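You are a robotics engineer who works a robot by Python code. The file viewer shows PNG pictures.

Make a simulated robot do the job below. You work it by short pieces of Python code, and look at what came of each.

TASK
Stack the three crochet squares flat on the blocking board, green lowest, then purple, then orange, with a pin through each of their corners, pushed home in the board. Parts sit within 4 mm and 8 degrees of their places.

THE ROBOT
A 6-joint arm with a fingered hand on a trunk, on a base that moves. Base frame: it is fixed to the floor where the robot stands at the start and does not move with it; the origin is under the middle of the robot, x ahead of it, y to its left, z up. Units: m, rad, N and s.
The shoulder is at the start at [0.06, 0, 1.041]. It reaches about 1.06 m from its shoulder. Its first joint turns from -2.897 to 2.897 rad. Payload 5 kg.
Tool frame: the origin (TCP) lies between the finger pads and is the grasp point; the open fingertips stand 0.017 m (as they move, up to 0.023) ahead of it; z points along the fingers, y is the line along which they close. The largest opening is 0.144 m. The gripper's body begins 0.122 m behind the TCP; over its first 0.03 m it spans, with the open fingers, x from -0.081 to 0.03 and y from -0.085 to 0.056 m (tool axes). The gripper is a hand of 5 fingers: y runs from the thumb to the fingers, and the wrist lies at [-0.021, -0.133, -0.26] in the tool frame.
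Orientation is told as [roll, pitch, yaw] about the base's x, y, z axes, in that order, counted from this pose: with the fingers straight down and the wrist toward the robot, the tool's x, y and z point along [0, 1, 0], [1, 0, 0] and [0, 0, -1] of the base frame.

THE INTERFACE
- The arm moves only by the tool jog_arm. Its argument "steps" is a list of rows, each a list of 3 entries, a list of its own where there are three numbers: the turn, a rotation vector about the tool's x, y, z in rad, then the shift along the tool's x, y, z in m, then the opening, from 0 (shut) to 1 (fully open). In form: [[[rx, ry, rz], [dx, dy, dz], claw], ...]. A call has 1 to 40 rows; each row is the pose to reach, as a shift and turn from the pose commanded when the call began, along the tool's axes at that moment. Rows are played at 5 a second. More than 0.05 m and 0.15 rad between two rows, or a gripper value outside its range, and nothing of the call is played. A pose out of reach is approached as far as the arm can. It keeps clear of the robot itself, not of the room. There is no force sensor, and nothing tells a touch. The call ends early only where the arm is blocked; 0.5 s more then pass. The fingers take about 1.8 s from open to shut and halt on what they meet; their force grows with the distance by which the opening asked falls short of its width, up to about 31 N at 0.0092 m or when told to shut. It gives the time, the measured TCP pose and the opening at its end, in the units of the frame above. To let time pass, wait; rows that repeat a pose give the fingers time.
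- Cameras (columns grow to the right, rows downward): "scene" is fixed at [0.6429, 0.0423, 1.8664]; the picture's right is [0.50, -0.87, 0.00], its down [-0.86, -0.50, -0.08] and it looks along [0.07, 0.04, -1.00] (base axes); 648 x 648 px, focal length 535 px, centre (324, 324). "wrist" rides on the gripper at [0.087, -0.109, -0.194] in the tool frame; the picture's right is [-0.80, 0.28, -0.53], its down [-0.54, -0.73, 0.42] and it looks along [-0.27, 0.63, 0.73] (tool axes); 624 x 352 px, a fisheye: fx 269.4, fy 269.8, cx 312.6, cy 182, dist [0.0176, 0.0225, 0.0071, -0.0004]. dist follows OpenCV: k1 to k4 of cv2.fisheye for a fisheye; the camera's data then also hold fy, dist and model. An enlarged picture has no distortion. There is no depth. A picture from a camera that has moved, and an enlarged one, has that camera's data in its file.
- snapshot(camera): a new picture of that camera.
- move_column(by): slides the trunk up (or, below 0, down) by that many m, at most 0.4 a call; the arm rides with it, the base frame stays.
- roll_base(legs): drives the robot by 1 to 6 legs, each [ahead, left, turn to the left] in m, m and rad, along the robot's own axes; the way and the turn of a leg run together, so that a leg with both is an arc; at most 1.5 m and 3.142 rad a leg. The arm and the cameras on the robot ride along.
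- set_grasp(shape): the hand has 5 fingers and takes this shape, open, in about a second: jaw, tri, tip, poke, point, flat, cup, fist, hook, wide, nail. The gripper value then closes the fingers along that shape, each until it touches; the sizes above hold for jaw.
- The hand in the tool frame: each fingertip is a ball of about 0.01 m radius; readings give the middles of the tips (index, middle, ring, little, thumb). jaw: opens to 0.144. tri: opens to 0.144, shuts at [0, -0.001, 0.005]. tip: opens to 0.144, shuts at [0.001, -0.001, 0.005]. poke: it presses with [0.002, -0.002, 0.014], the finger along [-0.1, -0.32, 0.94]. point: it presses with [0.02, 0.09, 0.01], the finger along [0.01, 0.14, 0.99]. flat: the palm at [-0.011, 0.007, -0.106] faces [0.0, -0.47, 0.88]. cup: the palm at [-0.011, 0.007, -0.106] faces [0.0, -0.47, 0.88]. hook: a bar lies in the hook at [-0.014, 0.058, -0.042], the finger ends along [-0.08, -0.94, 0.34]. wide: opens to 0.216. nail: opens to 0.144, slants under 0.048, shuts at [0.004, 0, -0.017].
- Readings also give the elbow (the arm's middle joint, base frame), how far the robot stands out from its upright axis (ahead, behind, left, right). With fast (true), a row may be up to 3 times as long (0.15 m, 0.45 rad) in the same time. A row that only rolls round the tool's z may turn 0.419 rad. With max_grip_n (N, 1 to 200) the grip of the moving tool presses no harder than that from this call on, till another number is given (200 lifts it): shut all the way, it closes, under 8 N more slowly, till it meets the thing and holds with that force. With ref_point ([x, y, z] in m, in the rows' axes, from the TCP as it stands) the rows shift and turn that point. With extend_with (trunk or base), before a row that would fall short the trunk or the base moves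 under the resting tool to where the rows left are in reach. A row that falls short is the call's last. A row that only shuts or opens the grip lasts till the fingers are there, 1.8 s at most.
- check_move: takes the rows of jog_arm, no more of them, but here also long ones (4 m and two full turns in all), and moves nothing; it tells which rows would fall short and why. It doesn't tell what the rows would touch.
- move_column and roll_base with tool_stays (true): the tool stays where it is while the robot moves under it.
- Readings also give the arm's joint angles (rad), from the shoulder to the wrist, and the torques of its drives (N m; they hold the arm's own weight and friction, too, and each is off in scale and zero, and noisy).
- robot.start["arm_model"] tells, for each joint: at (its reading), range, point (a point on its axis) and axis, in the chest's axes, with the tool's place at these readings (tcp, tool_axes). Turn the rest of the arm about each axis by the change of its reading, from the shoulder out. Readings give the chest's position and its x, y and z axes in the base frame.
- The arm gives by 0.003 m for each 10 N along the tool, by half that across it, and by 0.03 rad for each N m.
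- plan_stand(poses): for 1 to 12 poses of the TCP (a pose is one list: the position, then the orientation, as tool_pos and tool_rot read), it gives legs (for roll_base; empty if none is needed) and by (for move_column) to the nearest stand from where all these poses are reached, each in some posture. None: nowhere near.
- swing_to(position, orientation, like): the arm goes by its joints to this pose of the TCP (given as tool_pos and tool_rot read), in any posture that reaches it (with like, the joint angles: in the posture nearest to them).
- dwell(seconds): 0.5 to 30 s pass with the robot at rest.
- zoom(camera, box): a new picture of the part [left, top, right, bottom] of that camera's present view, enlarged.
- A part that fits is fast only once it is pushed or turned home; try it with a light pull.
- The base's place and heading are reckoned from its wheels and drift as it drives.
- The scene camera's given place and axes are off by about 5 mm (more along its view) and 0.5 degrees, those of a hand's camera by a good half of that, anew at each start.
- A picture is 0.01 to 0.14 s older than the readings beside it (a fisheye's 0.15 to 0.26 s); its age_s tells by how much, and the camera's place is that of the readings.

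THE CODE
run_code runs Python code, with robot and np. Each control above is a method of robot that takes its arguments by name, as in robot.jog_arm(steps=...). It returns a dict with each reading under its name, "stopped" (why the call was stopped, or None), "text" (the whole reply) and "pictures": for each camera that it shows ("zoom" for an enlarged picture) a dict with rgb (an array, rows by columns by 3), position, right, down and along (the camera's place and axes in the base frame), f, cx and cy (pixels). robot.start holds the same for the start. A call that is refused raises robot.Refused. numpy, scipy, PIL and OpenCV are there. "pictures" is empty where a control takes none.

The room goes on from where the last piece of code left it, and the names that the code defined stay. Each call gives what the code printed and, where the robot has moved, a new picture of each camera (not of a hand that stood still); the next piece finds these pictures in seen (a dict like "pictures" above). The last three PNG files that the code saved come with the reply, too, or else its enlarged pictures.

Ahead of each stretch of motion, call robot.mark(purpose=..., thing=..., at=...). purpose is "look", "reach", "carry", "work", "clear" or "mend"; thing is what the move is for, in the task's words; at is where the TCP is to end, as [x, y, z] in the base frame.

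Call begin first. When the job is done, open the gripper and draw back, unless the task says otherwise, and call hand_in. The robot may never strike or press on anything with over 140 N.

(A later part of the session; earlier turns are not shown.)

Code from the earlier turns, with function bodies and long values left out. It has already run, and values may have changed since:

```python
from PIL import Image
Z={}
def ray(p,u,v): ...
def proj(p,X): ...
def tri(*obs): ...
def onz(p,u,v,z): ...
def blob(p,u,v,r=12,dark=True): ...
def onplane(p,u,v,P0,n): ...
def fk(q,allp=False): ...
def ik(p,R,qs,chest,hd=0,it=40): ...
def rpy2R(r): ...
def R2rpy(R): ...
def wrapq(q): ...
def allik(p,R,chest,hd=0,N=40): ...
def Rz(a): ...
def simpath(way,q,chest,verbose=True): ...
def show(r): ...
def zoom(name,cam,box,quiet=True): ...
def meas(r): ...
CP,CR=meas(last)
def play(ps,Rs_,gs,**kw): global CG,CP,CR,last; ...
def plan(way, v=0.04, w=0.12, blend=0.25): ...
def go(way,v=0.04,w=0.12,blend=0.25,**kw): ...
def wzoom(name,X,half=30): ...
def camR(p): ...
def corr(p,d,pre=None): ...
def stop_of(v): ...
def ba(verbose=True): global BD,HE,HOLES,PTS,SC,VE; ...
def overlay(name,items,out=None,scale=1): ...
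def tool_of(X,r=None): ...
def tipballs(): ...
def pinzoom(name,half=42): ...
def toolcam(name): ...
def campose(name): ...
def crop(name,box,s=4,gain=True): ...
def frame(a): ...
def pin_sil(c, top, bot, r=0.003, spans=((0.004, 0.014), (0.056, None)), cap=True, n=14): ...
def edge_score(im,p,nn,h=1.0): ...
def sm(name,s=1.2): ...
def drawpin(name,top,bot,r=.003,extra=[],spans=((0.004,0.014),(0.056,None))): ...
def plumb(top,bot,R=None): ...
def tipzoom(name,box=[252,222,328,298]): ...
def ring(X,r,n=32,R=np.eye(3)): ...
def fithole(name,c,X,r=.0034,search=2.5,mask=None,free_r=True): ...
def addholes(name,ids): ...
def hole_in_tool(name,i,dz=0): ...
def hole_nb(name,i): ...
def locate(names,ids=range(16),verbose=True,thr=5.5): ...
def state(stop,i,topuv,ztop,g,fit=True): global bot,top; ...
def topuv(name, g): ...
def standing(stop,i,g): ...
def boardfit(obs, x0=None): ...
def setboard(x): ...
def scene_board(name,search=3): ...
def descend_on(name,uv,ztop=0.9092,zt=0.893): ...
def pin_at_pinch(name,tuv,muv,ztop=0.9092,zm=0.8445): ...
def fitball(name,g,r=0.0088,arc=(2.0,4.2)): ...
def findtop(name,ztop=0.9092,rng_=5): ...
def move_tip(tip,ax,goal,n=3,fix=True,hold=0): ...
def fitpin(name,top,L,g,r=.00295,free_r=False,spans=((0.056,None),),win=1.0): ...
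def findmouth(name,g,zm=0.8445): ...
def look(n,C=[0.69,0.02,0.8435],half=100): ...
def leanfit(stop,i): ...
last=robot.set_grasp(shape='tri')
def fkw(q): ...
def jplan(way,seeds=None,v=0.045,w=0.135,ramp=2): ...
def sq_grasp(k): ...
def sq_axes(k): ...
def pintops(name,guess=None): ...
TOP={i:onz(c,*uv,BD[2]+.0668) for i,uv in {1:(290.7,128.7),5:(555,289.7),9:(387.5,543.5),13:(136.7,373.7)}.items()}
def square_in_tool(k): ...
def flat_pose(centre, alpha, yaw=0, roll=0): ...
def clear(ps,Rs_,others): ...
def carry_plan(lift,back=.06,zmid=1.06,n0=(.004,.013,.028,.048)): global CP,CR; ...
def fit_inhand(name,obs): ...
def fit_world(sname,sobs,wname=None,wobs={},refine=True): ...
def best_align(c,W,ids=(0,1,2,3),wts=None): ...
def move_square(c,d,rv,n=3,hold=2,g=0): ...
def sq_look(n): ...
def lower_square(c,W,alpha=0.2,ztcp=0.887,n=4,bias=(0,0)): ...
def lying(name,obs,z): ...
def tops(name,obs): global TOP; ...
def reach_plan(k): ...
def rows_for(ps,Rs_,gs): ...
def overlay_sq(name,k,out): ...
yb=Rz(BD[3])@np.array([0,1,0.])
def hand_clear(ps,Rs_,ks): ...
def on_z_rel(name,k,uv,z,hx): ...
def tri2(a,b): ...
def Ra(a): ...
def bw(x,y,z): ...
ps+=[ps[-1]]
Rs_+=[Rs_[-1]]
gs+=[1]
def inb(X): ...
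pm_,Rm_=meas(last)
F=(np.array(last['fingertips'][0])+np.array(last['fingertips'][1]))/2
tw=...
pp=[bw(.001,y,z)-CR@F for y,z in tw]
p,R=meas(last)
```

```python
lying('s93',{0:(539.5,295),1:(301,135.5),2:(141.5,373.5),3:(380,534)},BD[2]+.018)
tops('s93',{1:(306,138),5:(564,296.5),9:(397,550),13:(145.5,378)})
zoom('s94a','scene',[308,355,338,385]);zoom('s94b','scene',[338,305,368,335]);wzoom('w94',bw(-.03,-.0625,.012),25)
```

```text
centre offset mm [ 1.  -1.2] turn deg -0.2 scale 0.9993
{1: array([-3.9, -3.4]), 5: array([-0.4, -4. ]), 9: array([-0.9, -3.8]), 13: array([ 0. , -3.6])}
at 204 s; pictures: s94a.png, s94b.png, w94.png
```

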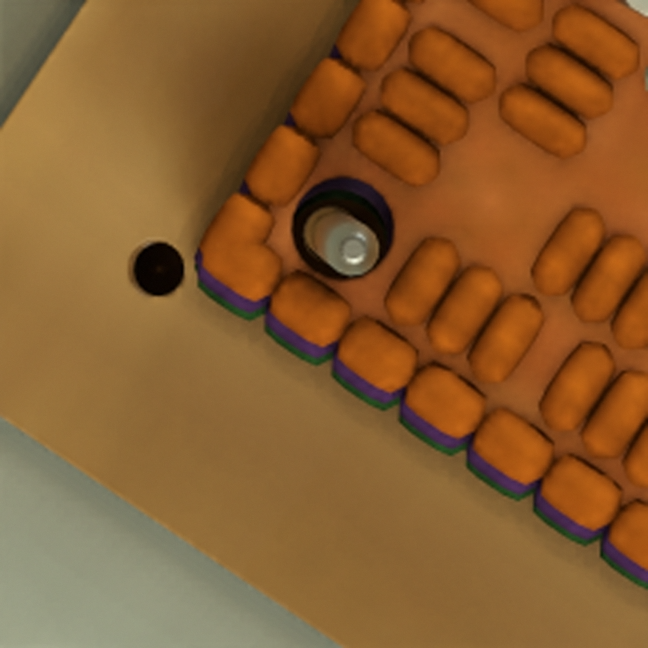

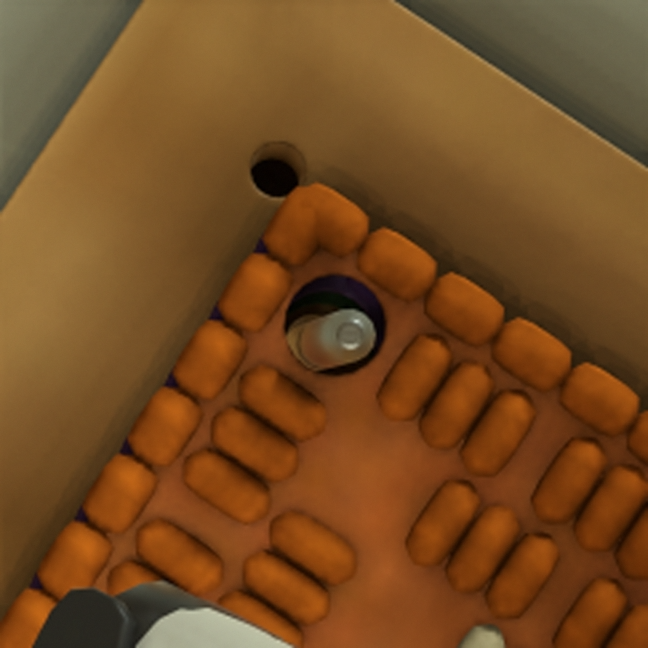

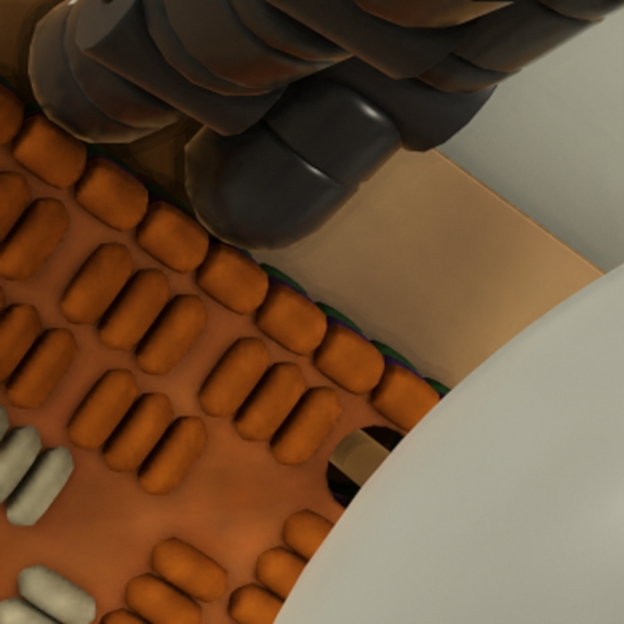

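```python
import types
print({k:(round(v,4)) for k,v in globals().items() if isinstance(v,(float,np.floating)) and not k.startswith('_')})
print(list(Z.keys()))
print({k:np.round(v,4).tolist() for k,v in PTS.items() if not k.startswith('h')})
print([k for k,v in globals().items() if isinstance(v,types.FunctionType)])
zoom('s95','scene',[298,295,418,415]);print(np.abs(Z['s95']['rgb'].astype(float)-Z['s93']['rgb']).mean())
```

```text
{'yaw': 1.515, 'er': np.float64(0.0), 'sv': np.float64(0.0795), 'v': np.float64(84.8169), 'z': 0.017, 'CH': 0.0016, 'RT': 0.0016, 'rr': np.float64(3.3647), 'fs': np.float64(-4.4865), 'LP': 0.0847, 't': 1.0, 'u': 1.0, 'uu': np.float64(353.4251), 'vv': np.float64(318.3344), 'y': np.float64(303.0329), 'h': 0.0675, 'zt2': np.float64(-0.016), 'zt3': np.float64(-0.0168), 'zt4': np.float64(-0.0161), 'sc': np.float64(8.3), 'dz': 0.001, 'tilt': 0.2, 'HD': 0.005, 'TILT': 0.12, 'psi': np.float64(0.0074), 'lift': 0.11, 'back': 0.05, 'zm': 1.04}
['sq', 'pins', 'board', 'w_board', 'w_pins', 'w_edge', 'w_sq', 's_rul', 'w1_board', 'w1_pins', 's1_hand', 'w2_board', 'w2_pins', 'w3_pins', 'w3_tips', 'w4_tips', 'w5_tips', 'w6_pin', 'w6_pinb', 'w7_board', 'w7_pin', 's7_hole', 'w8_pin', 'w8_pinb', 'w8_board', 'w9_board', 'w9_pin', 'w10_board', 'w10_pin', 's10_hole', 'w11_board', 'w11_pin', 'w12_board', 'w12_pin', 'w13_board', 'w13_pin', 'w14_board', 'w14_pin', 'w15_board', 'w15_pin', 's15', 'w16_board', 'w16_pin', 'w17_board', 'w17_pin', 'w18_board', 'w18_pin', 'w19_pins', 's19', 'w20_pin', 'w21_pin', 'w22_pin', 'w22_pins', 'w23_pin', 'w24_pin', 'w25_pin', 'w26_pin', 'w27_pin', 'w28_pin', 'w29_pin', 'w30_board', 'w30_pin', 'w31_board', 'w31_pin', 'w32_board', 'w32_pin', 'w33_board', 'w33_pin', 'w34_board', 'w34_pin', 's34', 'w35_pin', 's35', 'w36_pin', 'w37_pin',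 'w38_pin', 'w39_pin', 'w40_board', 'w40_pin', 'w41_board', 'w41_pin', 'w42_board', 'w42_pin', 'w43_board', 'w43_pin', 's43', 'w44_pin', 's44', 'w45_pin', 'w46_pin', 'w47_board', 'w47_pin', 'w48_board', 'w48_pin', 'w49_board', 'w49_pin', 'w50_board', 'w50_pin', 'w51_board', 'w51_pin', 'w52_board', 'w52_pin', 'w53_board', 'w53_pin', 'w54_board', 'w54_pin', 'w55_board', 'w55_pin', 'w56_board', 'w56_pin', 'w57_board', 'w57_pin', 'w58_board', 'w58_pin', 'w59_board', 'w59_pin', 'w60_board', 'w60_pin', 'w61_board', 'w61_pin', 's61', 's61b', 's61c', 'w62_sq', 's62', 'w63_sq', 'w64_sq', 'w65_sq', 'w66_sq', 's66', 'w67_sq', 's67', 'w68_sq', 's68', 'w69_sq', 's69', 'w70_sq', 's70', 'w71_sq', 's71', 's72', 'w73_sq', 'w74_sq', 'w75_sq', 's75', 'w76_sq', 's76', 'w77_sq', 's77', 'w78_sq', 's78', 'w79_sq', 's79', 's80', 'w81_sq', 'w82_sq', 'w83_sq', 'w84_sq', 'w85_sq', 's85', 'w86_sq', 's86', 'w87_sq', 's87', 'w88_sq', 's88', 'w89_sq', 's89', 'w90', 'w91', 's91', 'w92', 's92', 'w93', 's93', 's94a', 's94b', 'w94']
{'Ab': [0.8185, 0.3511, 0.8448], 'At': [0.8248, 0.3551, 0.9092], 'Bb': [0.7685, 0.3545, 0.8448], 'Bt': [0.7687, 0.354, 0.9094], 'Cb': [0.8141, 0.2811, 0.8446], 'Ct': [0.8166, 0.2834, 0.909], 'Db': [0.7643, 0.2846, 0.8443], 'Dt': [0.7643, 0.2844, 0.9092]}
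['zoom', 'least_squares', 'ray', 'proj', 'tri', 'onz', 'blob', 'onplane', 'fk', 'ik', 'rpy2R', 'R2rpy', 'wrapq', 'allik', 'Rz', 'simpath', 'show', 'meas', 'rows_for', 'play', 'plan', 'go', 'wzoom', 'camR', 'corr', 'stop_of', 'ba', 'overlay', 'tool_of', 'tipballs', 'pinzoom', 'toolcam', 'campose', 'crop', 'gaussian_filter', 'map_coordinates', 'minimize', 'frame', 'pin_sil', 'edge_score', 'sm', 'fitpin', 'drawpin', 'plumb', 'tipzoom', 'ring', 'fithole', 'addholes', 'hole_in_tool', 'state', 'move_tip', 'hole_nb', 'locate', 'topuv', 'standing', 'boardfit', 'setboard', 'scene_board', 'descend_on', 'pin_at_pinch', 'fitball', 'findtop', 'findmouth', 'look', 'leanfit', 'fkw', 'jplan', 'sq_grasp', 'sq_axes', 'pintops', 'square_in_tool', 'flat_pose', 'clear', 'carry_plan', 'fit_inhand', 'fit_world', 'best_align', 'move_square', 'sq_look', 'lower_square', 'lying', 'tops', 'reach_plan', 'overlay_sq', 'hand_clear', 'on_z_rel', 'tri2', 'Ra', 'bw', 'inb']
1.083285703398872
at 206 s; pictures: s95.png
```

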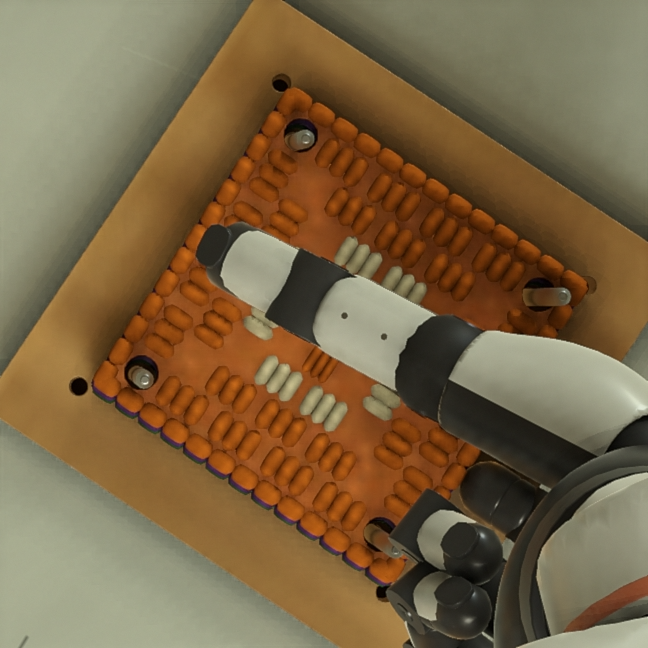

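```python
p0=CP.copy()
pp=[p0-yb*a+[0,0,z] for a,z in [(.003,0),(.010,.003),(.022,.014),(.04,.036),(.062,.064),(.085,.09),(.103,.11),(.113,.121),(.116,.124),(.116,.124)]]
rw=rows_for(pp,[CR]*len(pp),[1]*len(pp));print(robot.check_move(steps=rw)['text'])
robot.mark(purpose='clear',thing='stack of crochet squares',at=pp[-1].tolist())
play(pp,[CR]*len(pp),[1]*len(pp));print(last['joint torques'])
wzoom('w96',bw(0,0,.03),62);zoom('s96','scene',[298,295,418,415])
```

```text
every row is in reach
fingertips at the last pose, as now bent (base frame): [[0.694, -0.195, 0.98], [0.669, -0.194, 0.98], [0.645, -0.185, 1.104], [0.629, -0.189, 1.111], [0.69, -0.078, 1.096]]
t 209.8 pos [ 0.6831 -0.14    1.0419] err mm [-2.2 -0.8  0.7] rot err [ 0.0051 -0.0011 -0.0011] w 0.1361 tips [0.0134, 0.0808, 0.0047] [0.0012, -0.0834, 0.0033]
[-0.26, -34.36, 0.56, -15.69, 0.14, 0.35, -0.06]
at 210 s; pictures: scene, wrist, w96.png, s96.png
```

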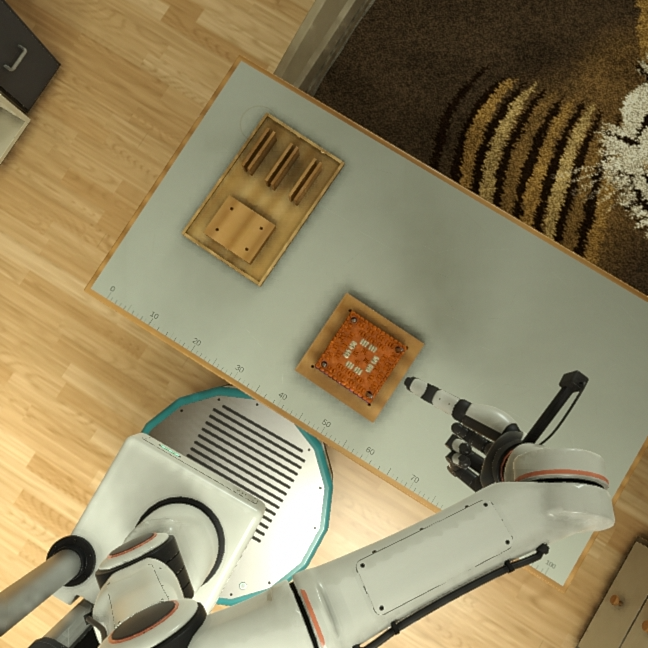

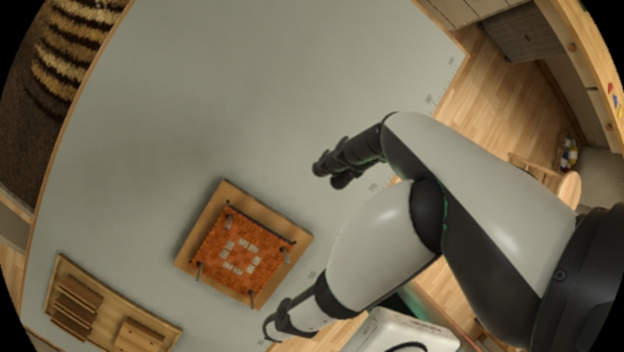

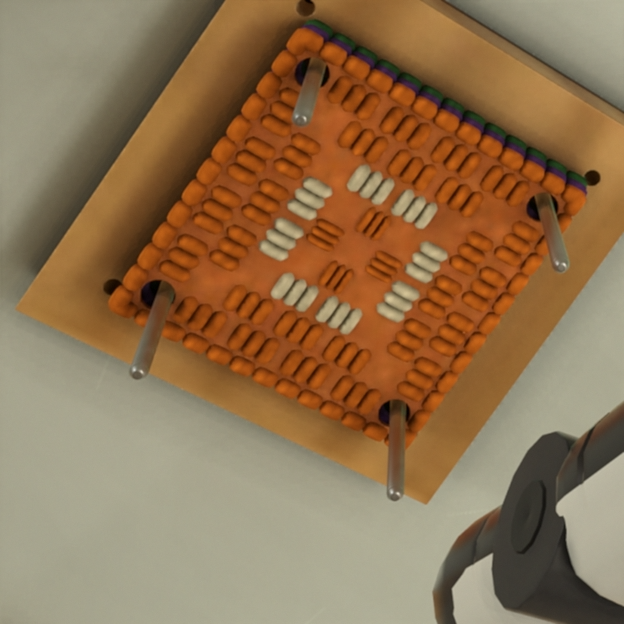

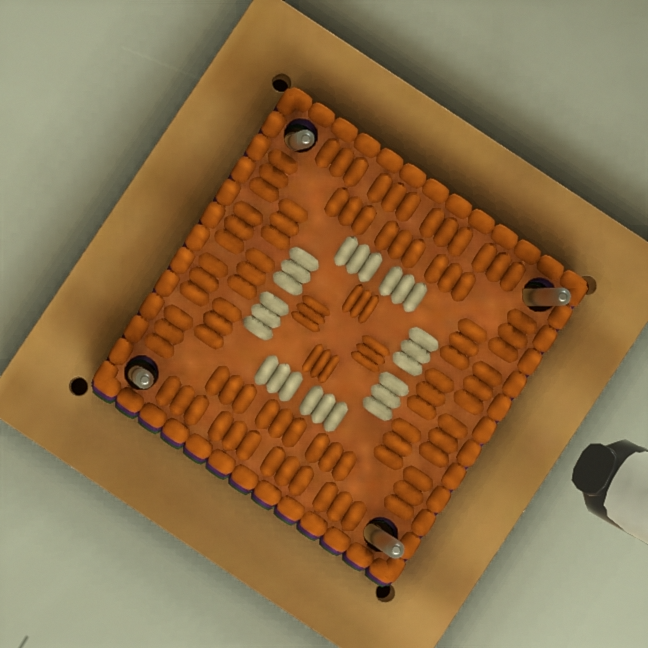

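```python
obsO={0:(539.5,295),1:(301,135.5),2:(141.5,373.5),3:(380.5,534)}
lying('s96',obsO,BD[2]+.018)
tp={5:(564,296.5),1:(306,138),13:(145.5,378),9:(397,550)};tops('s96',tp)
cs=corr(Z['s96'],SC);cw=corr(Z['w96'],HE)
print('board holes',tri2((587.5,286),(306,7)),tri2((385,592.5),(593,177.5)))
print('orange holes',[tri2(obsO[j],uv) for j,uv in {0:(312,73),1:(157,294),2:(395,413),3:(543,207)}.items()])
print('pin tops',[tri2(tp[i],uv) for i,uv in {5:(301,121),1:(138,374),13:(395,496),9:(561,267)}.items()])
wzoom('w97',bw(0,-.0625,.01),30);zoom('s97','scene',[298,295,418,415])
```

```text
centre offset mm [ 1.  -1.2] turn deg -0.16 scale 0.9994
{5: array([-0.4, -4. ]), 1: array([-3.9, -3.4]), 13: array([ 0. , -3.6]), 9: array([-0.9, -3.8])}
board holes (array([ 59.9, -69.6,   2.4]), np.float64(0.5)) (array([-69.7, -59.8,   1.9]), np.float64(0.4))
orange holes [(array([ 47. , -54.6,  20.4]), np.float64(0.7)), (array([54.8, 44.8, 20.4]), np.float64(0.9)), (array([-45.1,  52.4,  20.6]), np.float64(0.4)), (array([-52.6, -46.9,  20.1]), np.float64(0.2))]
pin tops [(array([ 45.6, -57.1,  70.4]), np.float64(0.6)), (array([49.6, 42.8, 68.8]), np.float64(0.3)), (array([-46.2,  49.9,  68.9]), np.float64(0.0)), (array([-54.1, -49.6,  69.2]), np.float64(1.2))]
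at 213 s; pictures: w97.png, s97.png
```

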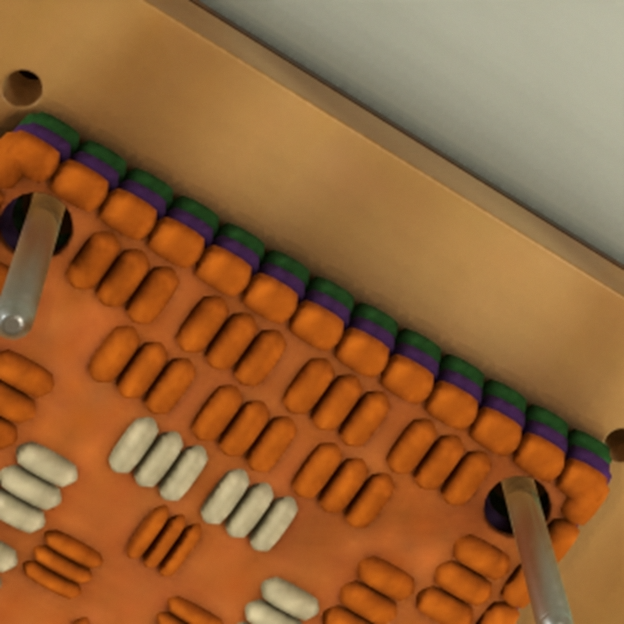

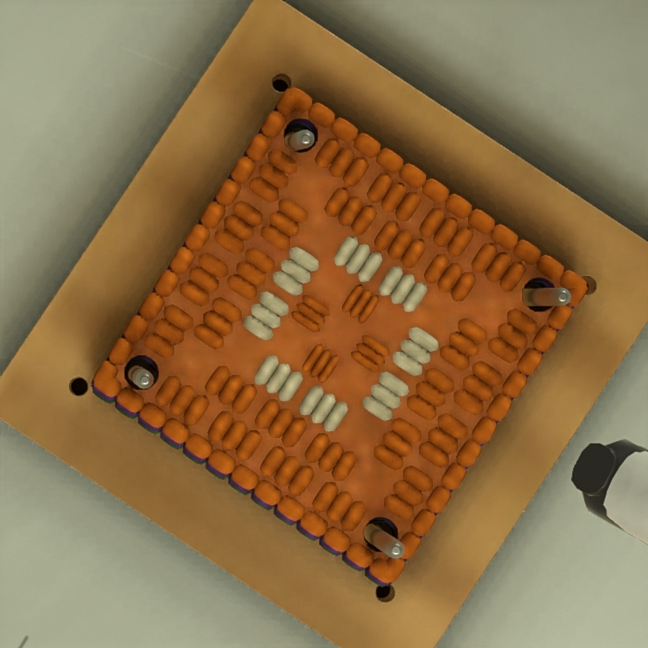

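```python
tiles=[]
for i in (5,1,13,9):
    wzoom(f'w98_{i}',TOP[i],12)
    u,v=proj(corr(seen['scene'],SC),TOP[i])[0]
    zoom(f's98_{i}','scene',[u-8,v-8,u+8,v+8])
    row=[]
    for nm,cc_ in((f'w98_{i}',HE),(f's98_{i}',SC)):
        u,v=proj(corr(Z[nm],cc_),TOP[i])[0];u0,v0=int(round(u))-75,int(round(v))-75
        im=Image.fromarray(Z[nm]['rgb']).crop((u0,v0,u0+150,v0+150)).resize((300,300),Image.BICUBIC);row.append(np.array(im));print(nm,u0,v0,round(u,1),round(v,1),round(Z[nm]['f']))
    tiles.append(np.vstack(row))
Image.fromarray(np.hstack(tiles)).save('tops.png')
wzoom('w98',bw(0,0,.03),62);print(np.abs(Z['w98']['rgb'].astype(float)-Z['w96']['rgb']).mean())
import cv2
D=np.abs(cv2.GaussianBlur(Z['s97']['rgb'].astype(float),(0,0),1.5)-cv2.GaussianBlur(Z['s96']['rgb'].astype(float),(0,0),1.5)).sum(2)
Image.fromarray(np.clip(D*8,0,255).astype(np.uint8)).save('diff.png');Image.open('tops.png').save('tops2.png')
```

```text
w98_5 253 226 328.0 301.0 2328
s98_5 256 248 331.1 322.5 8553
w98_1 249 224 324.1 298.9 2328
s98_1 244 242 318.7 316.9 8553
w98_13 247 220 322.5 294.6 2328
s98_13 248 249 323.1 324.0 8553
w98_9 245 218 319.8 293.5 2328
s98_9 241 247 316.3 321.6 8553
14.832473838483454
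at 218 s; pictures: w98.png, diff.png, tops2.png
```

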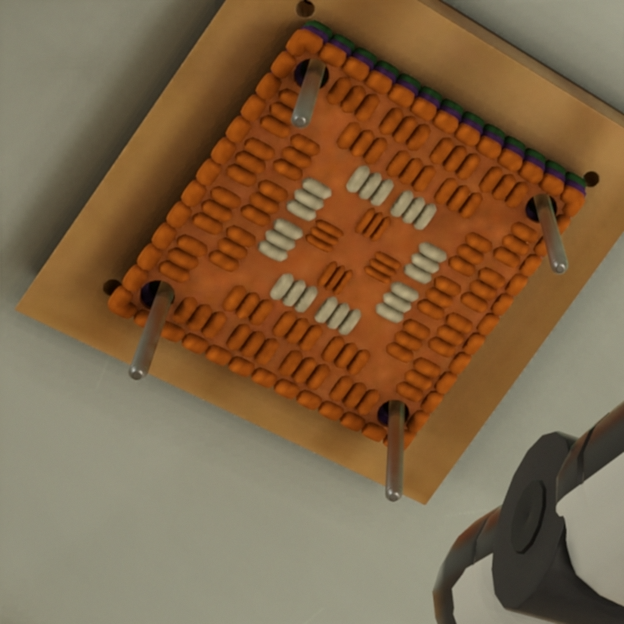

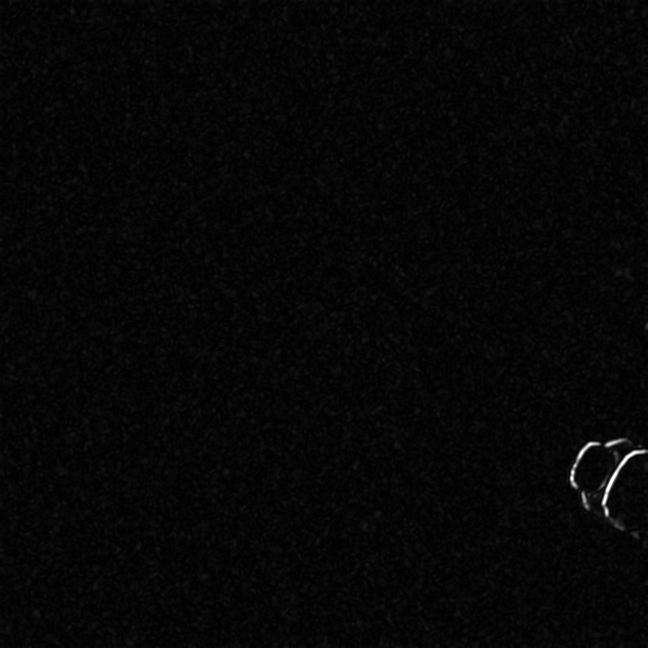

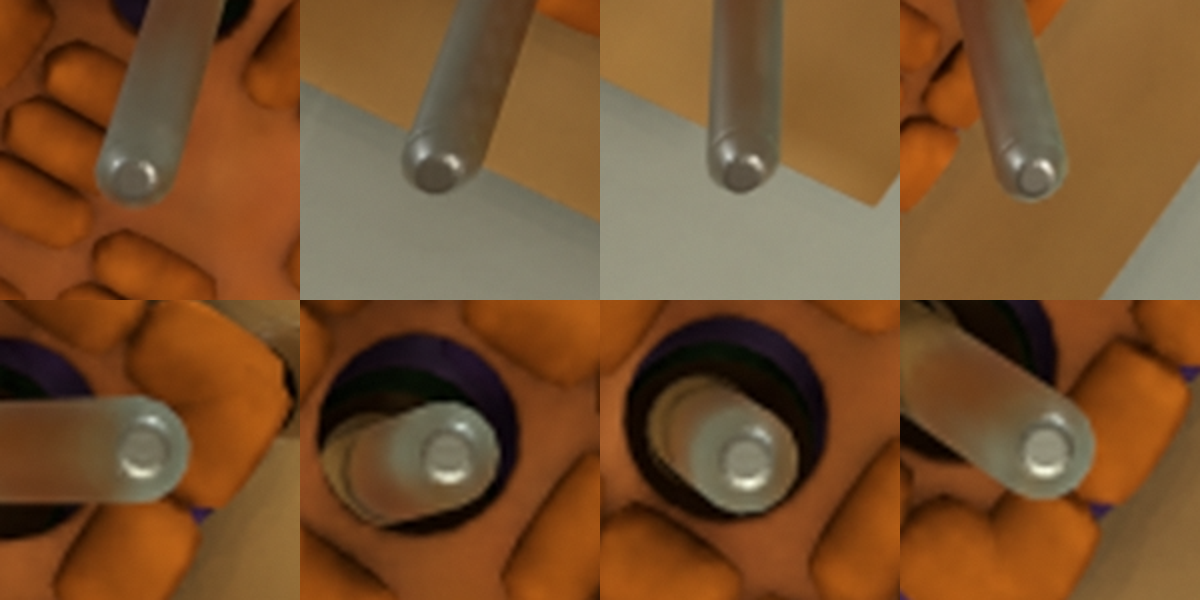

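```python
W_={5:((253,226),(134,177)),1:((249,224),(136,173)),13:((247,220),(140,173)),9:((245,218),(132,178))}
S_={5:((256,248),(143,151)),1:((244,242),(148,157)),13:((248,249),(146,161)),9:((241,247),(147,150))}
for i in W_:
    cw=corr(Z[f'w98_{i}'],HE);cs=corr(Z[f's98_{i}'],SC)
    a=np.array(S_[i][0])+np.array(S_[i][1])/2-.25;b=np.array(W_[i][0])+np.array(W_[i][1])/2-.25
    print(i,tri2(a,b))
cs=corr(Z['s97'],SC);cw=corr(Z['w98'],HE)
print('board',tri2((587.5,286),(305.5,8)),tri2((385,592.5),(591.5,179)))
print('orange',[tri2(obsO[j],uv) for j,uv in {0:(311,74.5),1:(156.5,294.5),2:(393.5,414),3:(541.5,208.5)}.items()])
```

```text
5 (array([ 45.5, -56.7,  70.3]), np.float64(4.3))
1 (array([49.4, 42.7, 69.8]), np.float64(4.1))
13 (array([-46.4,  50.1,  69.4]), np.float64(5.9))
9 (array([-54.1, -49.2,  69.9]), np.float64(6.8))
board (array([ 59.8, -69.3,   4.2]), np.float64(0.9)) (array([-69.4, -59.4,   3.3]), np.float64(0.9))
orange [(array([ 47. , -54.3,  22.4]), np.float64(1.3)), (array([54.8, 44.9, 21.4]), np.float64(1.2)), (array([-44.8,  52.5,  21.7]), np.float64(1.4)), (array([-52.3, -46.5,  21.6]), np.float64(1.1))]
at 218 s; pictures: none, as the robot has not moved
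```

Request:
hand_in()

```text
Handed in.
```

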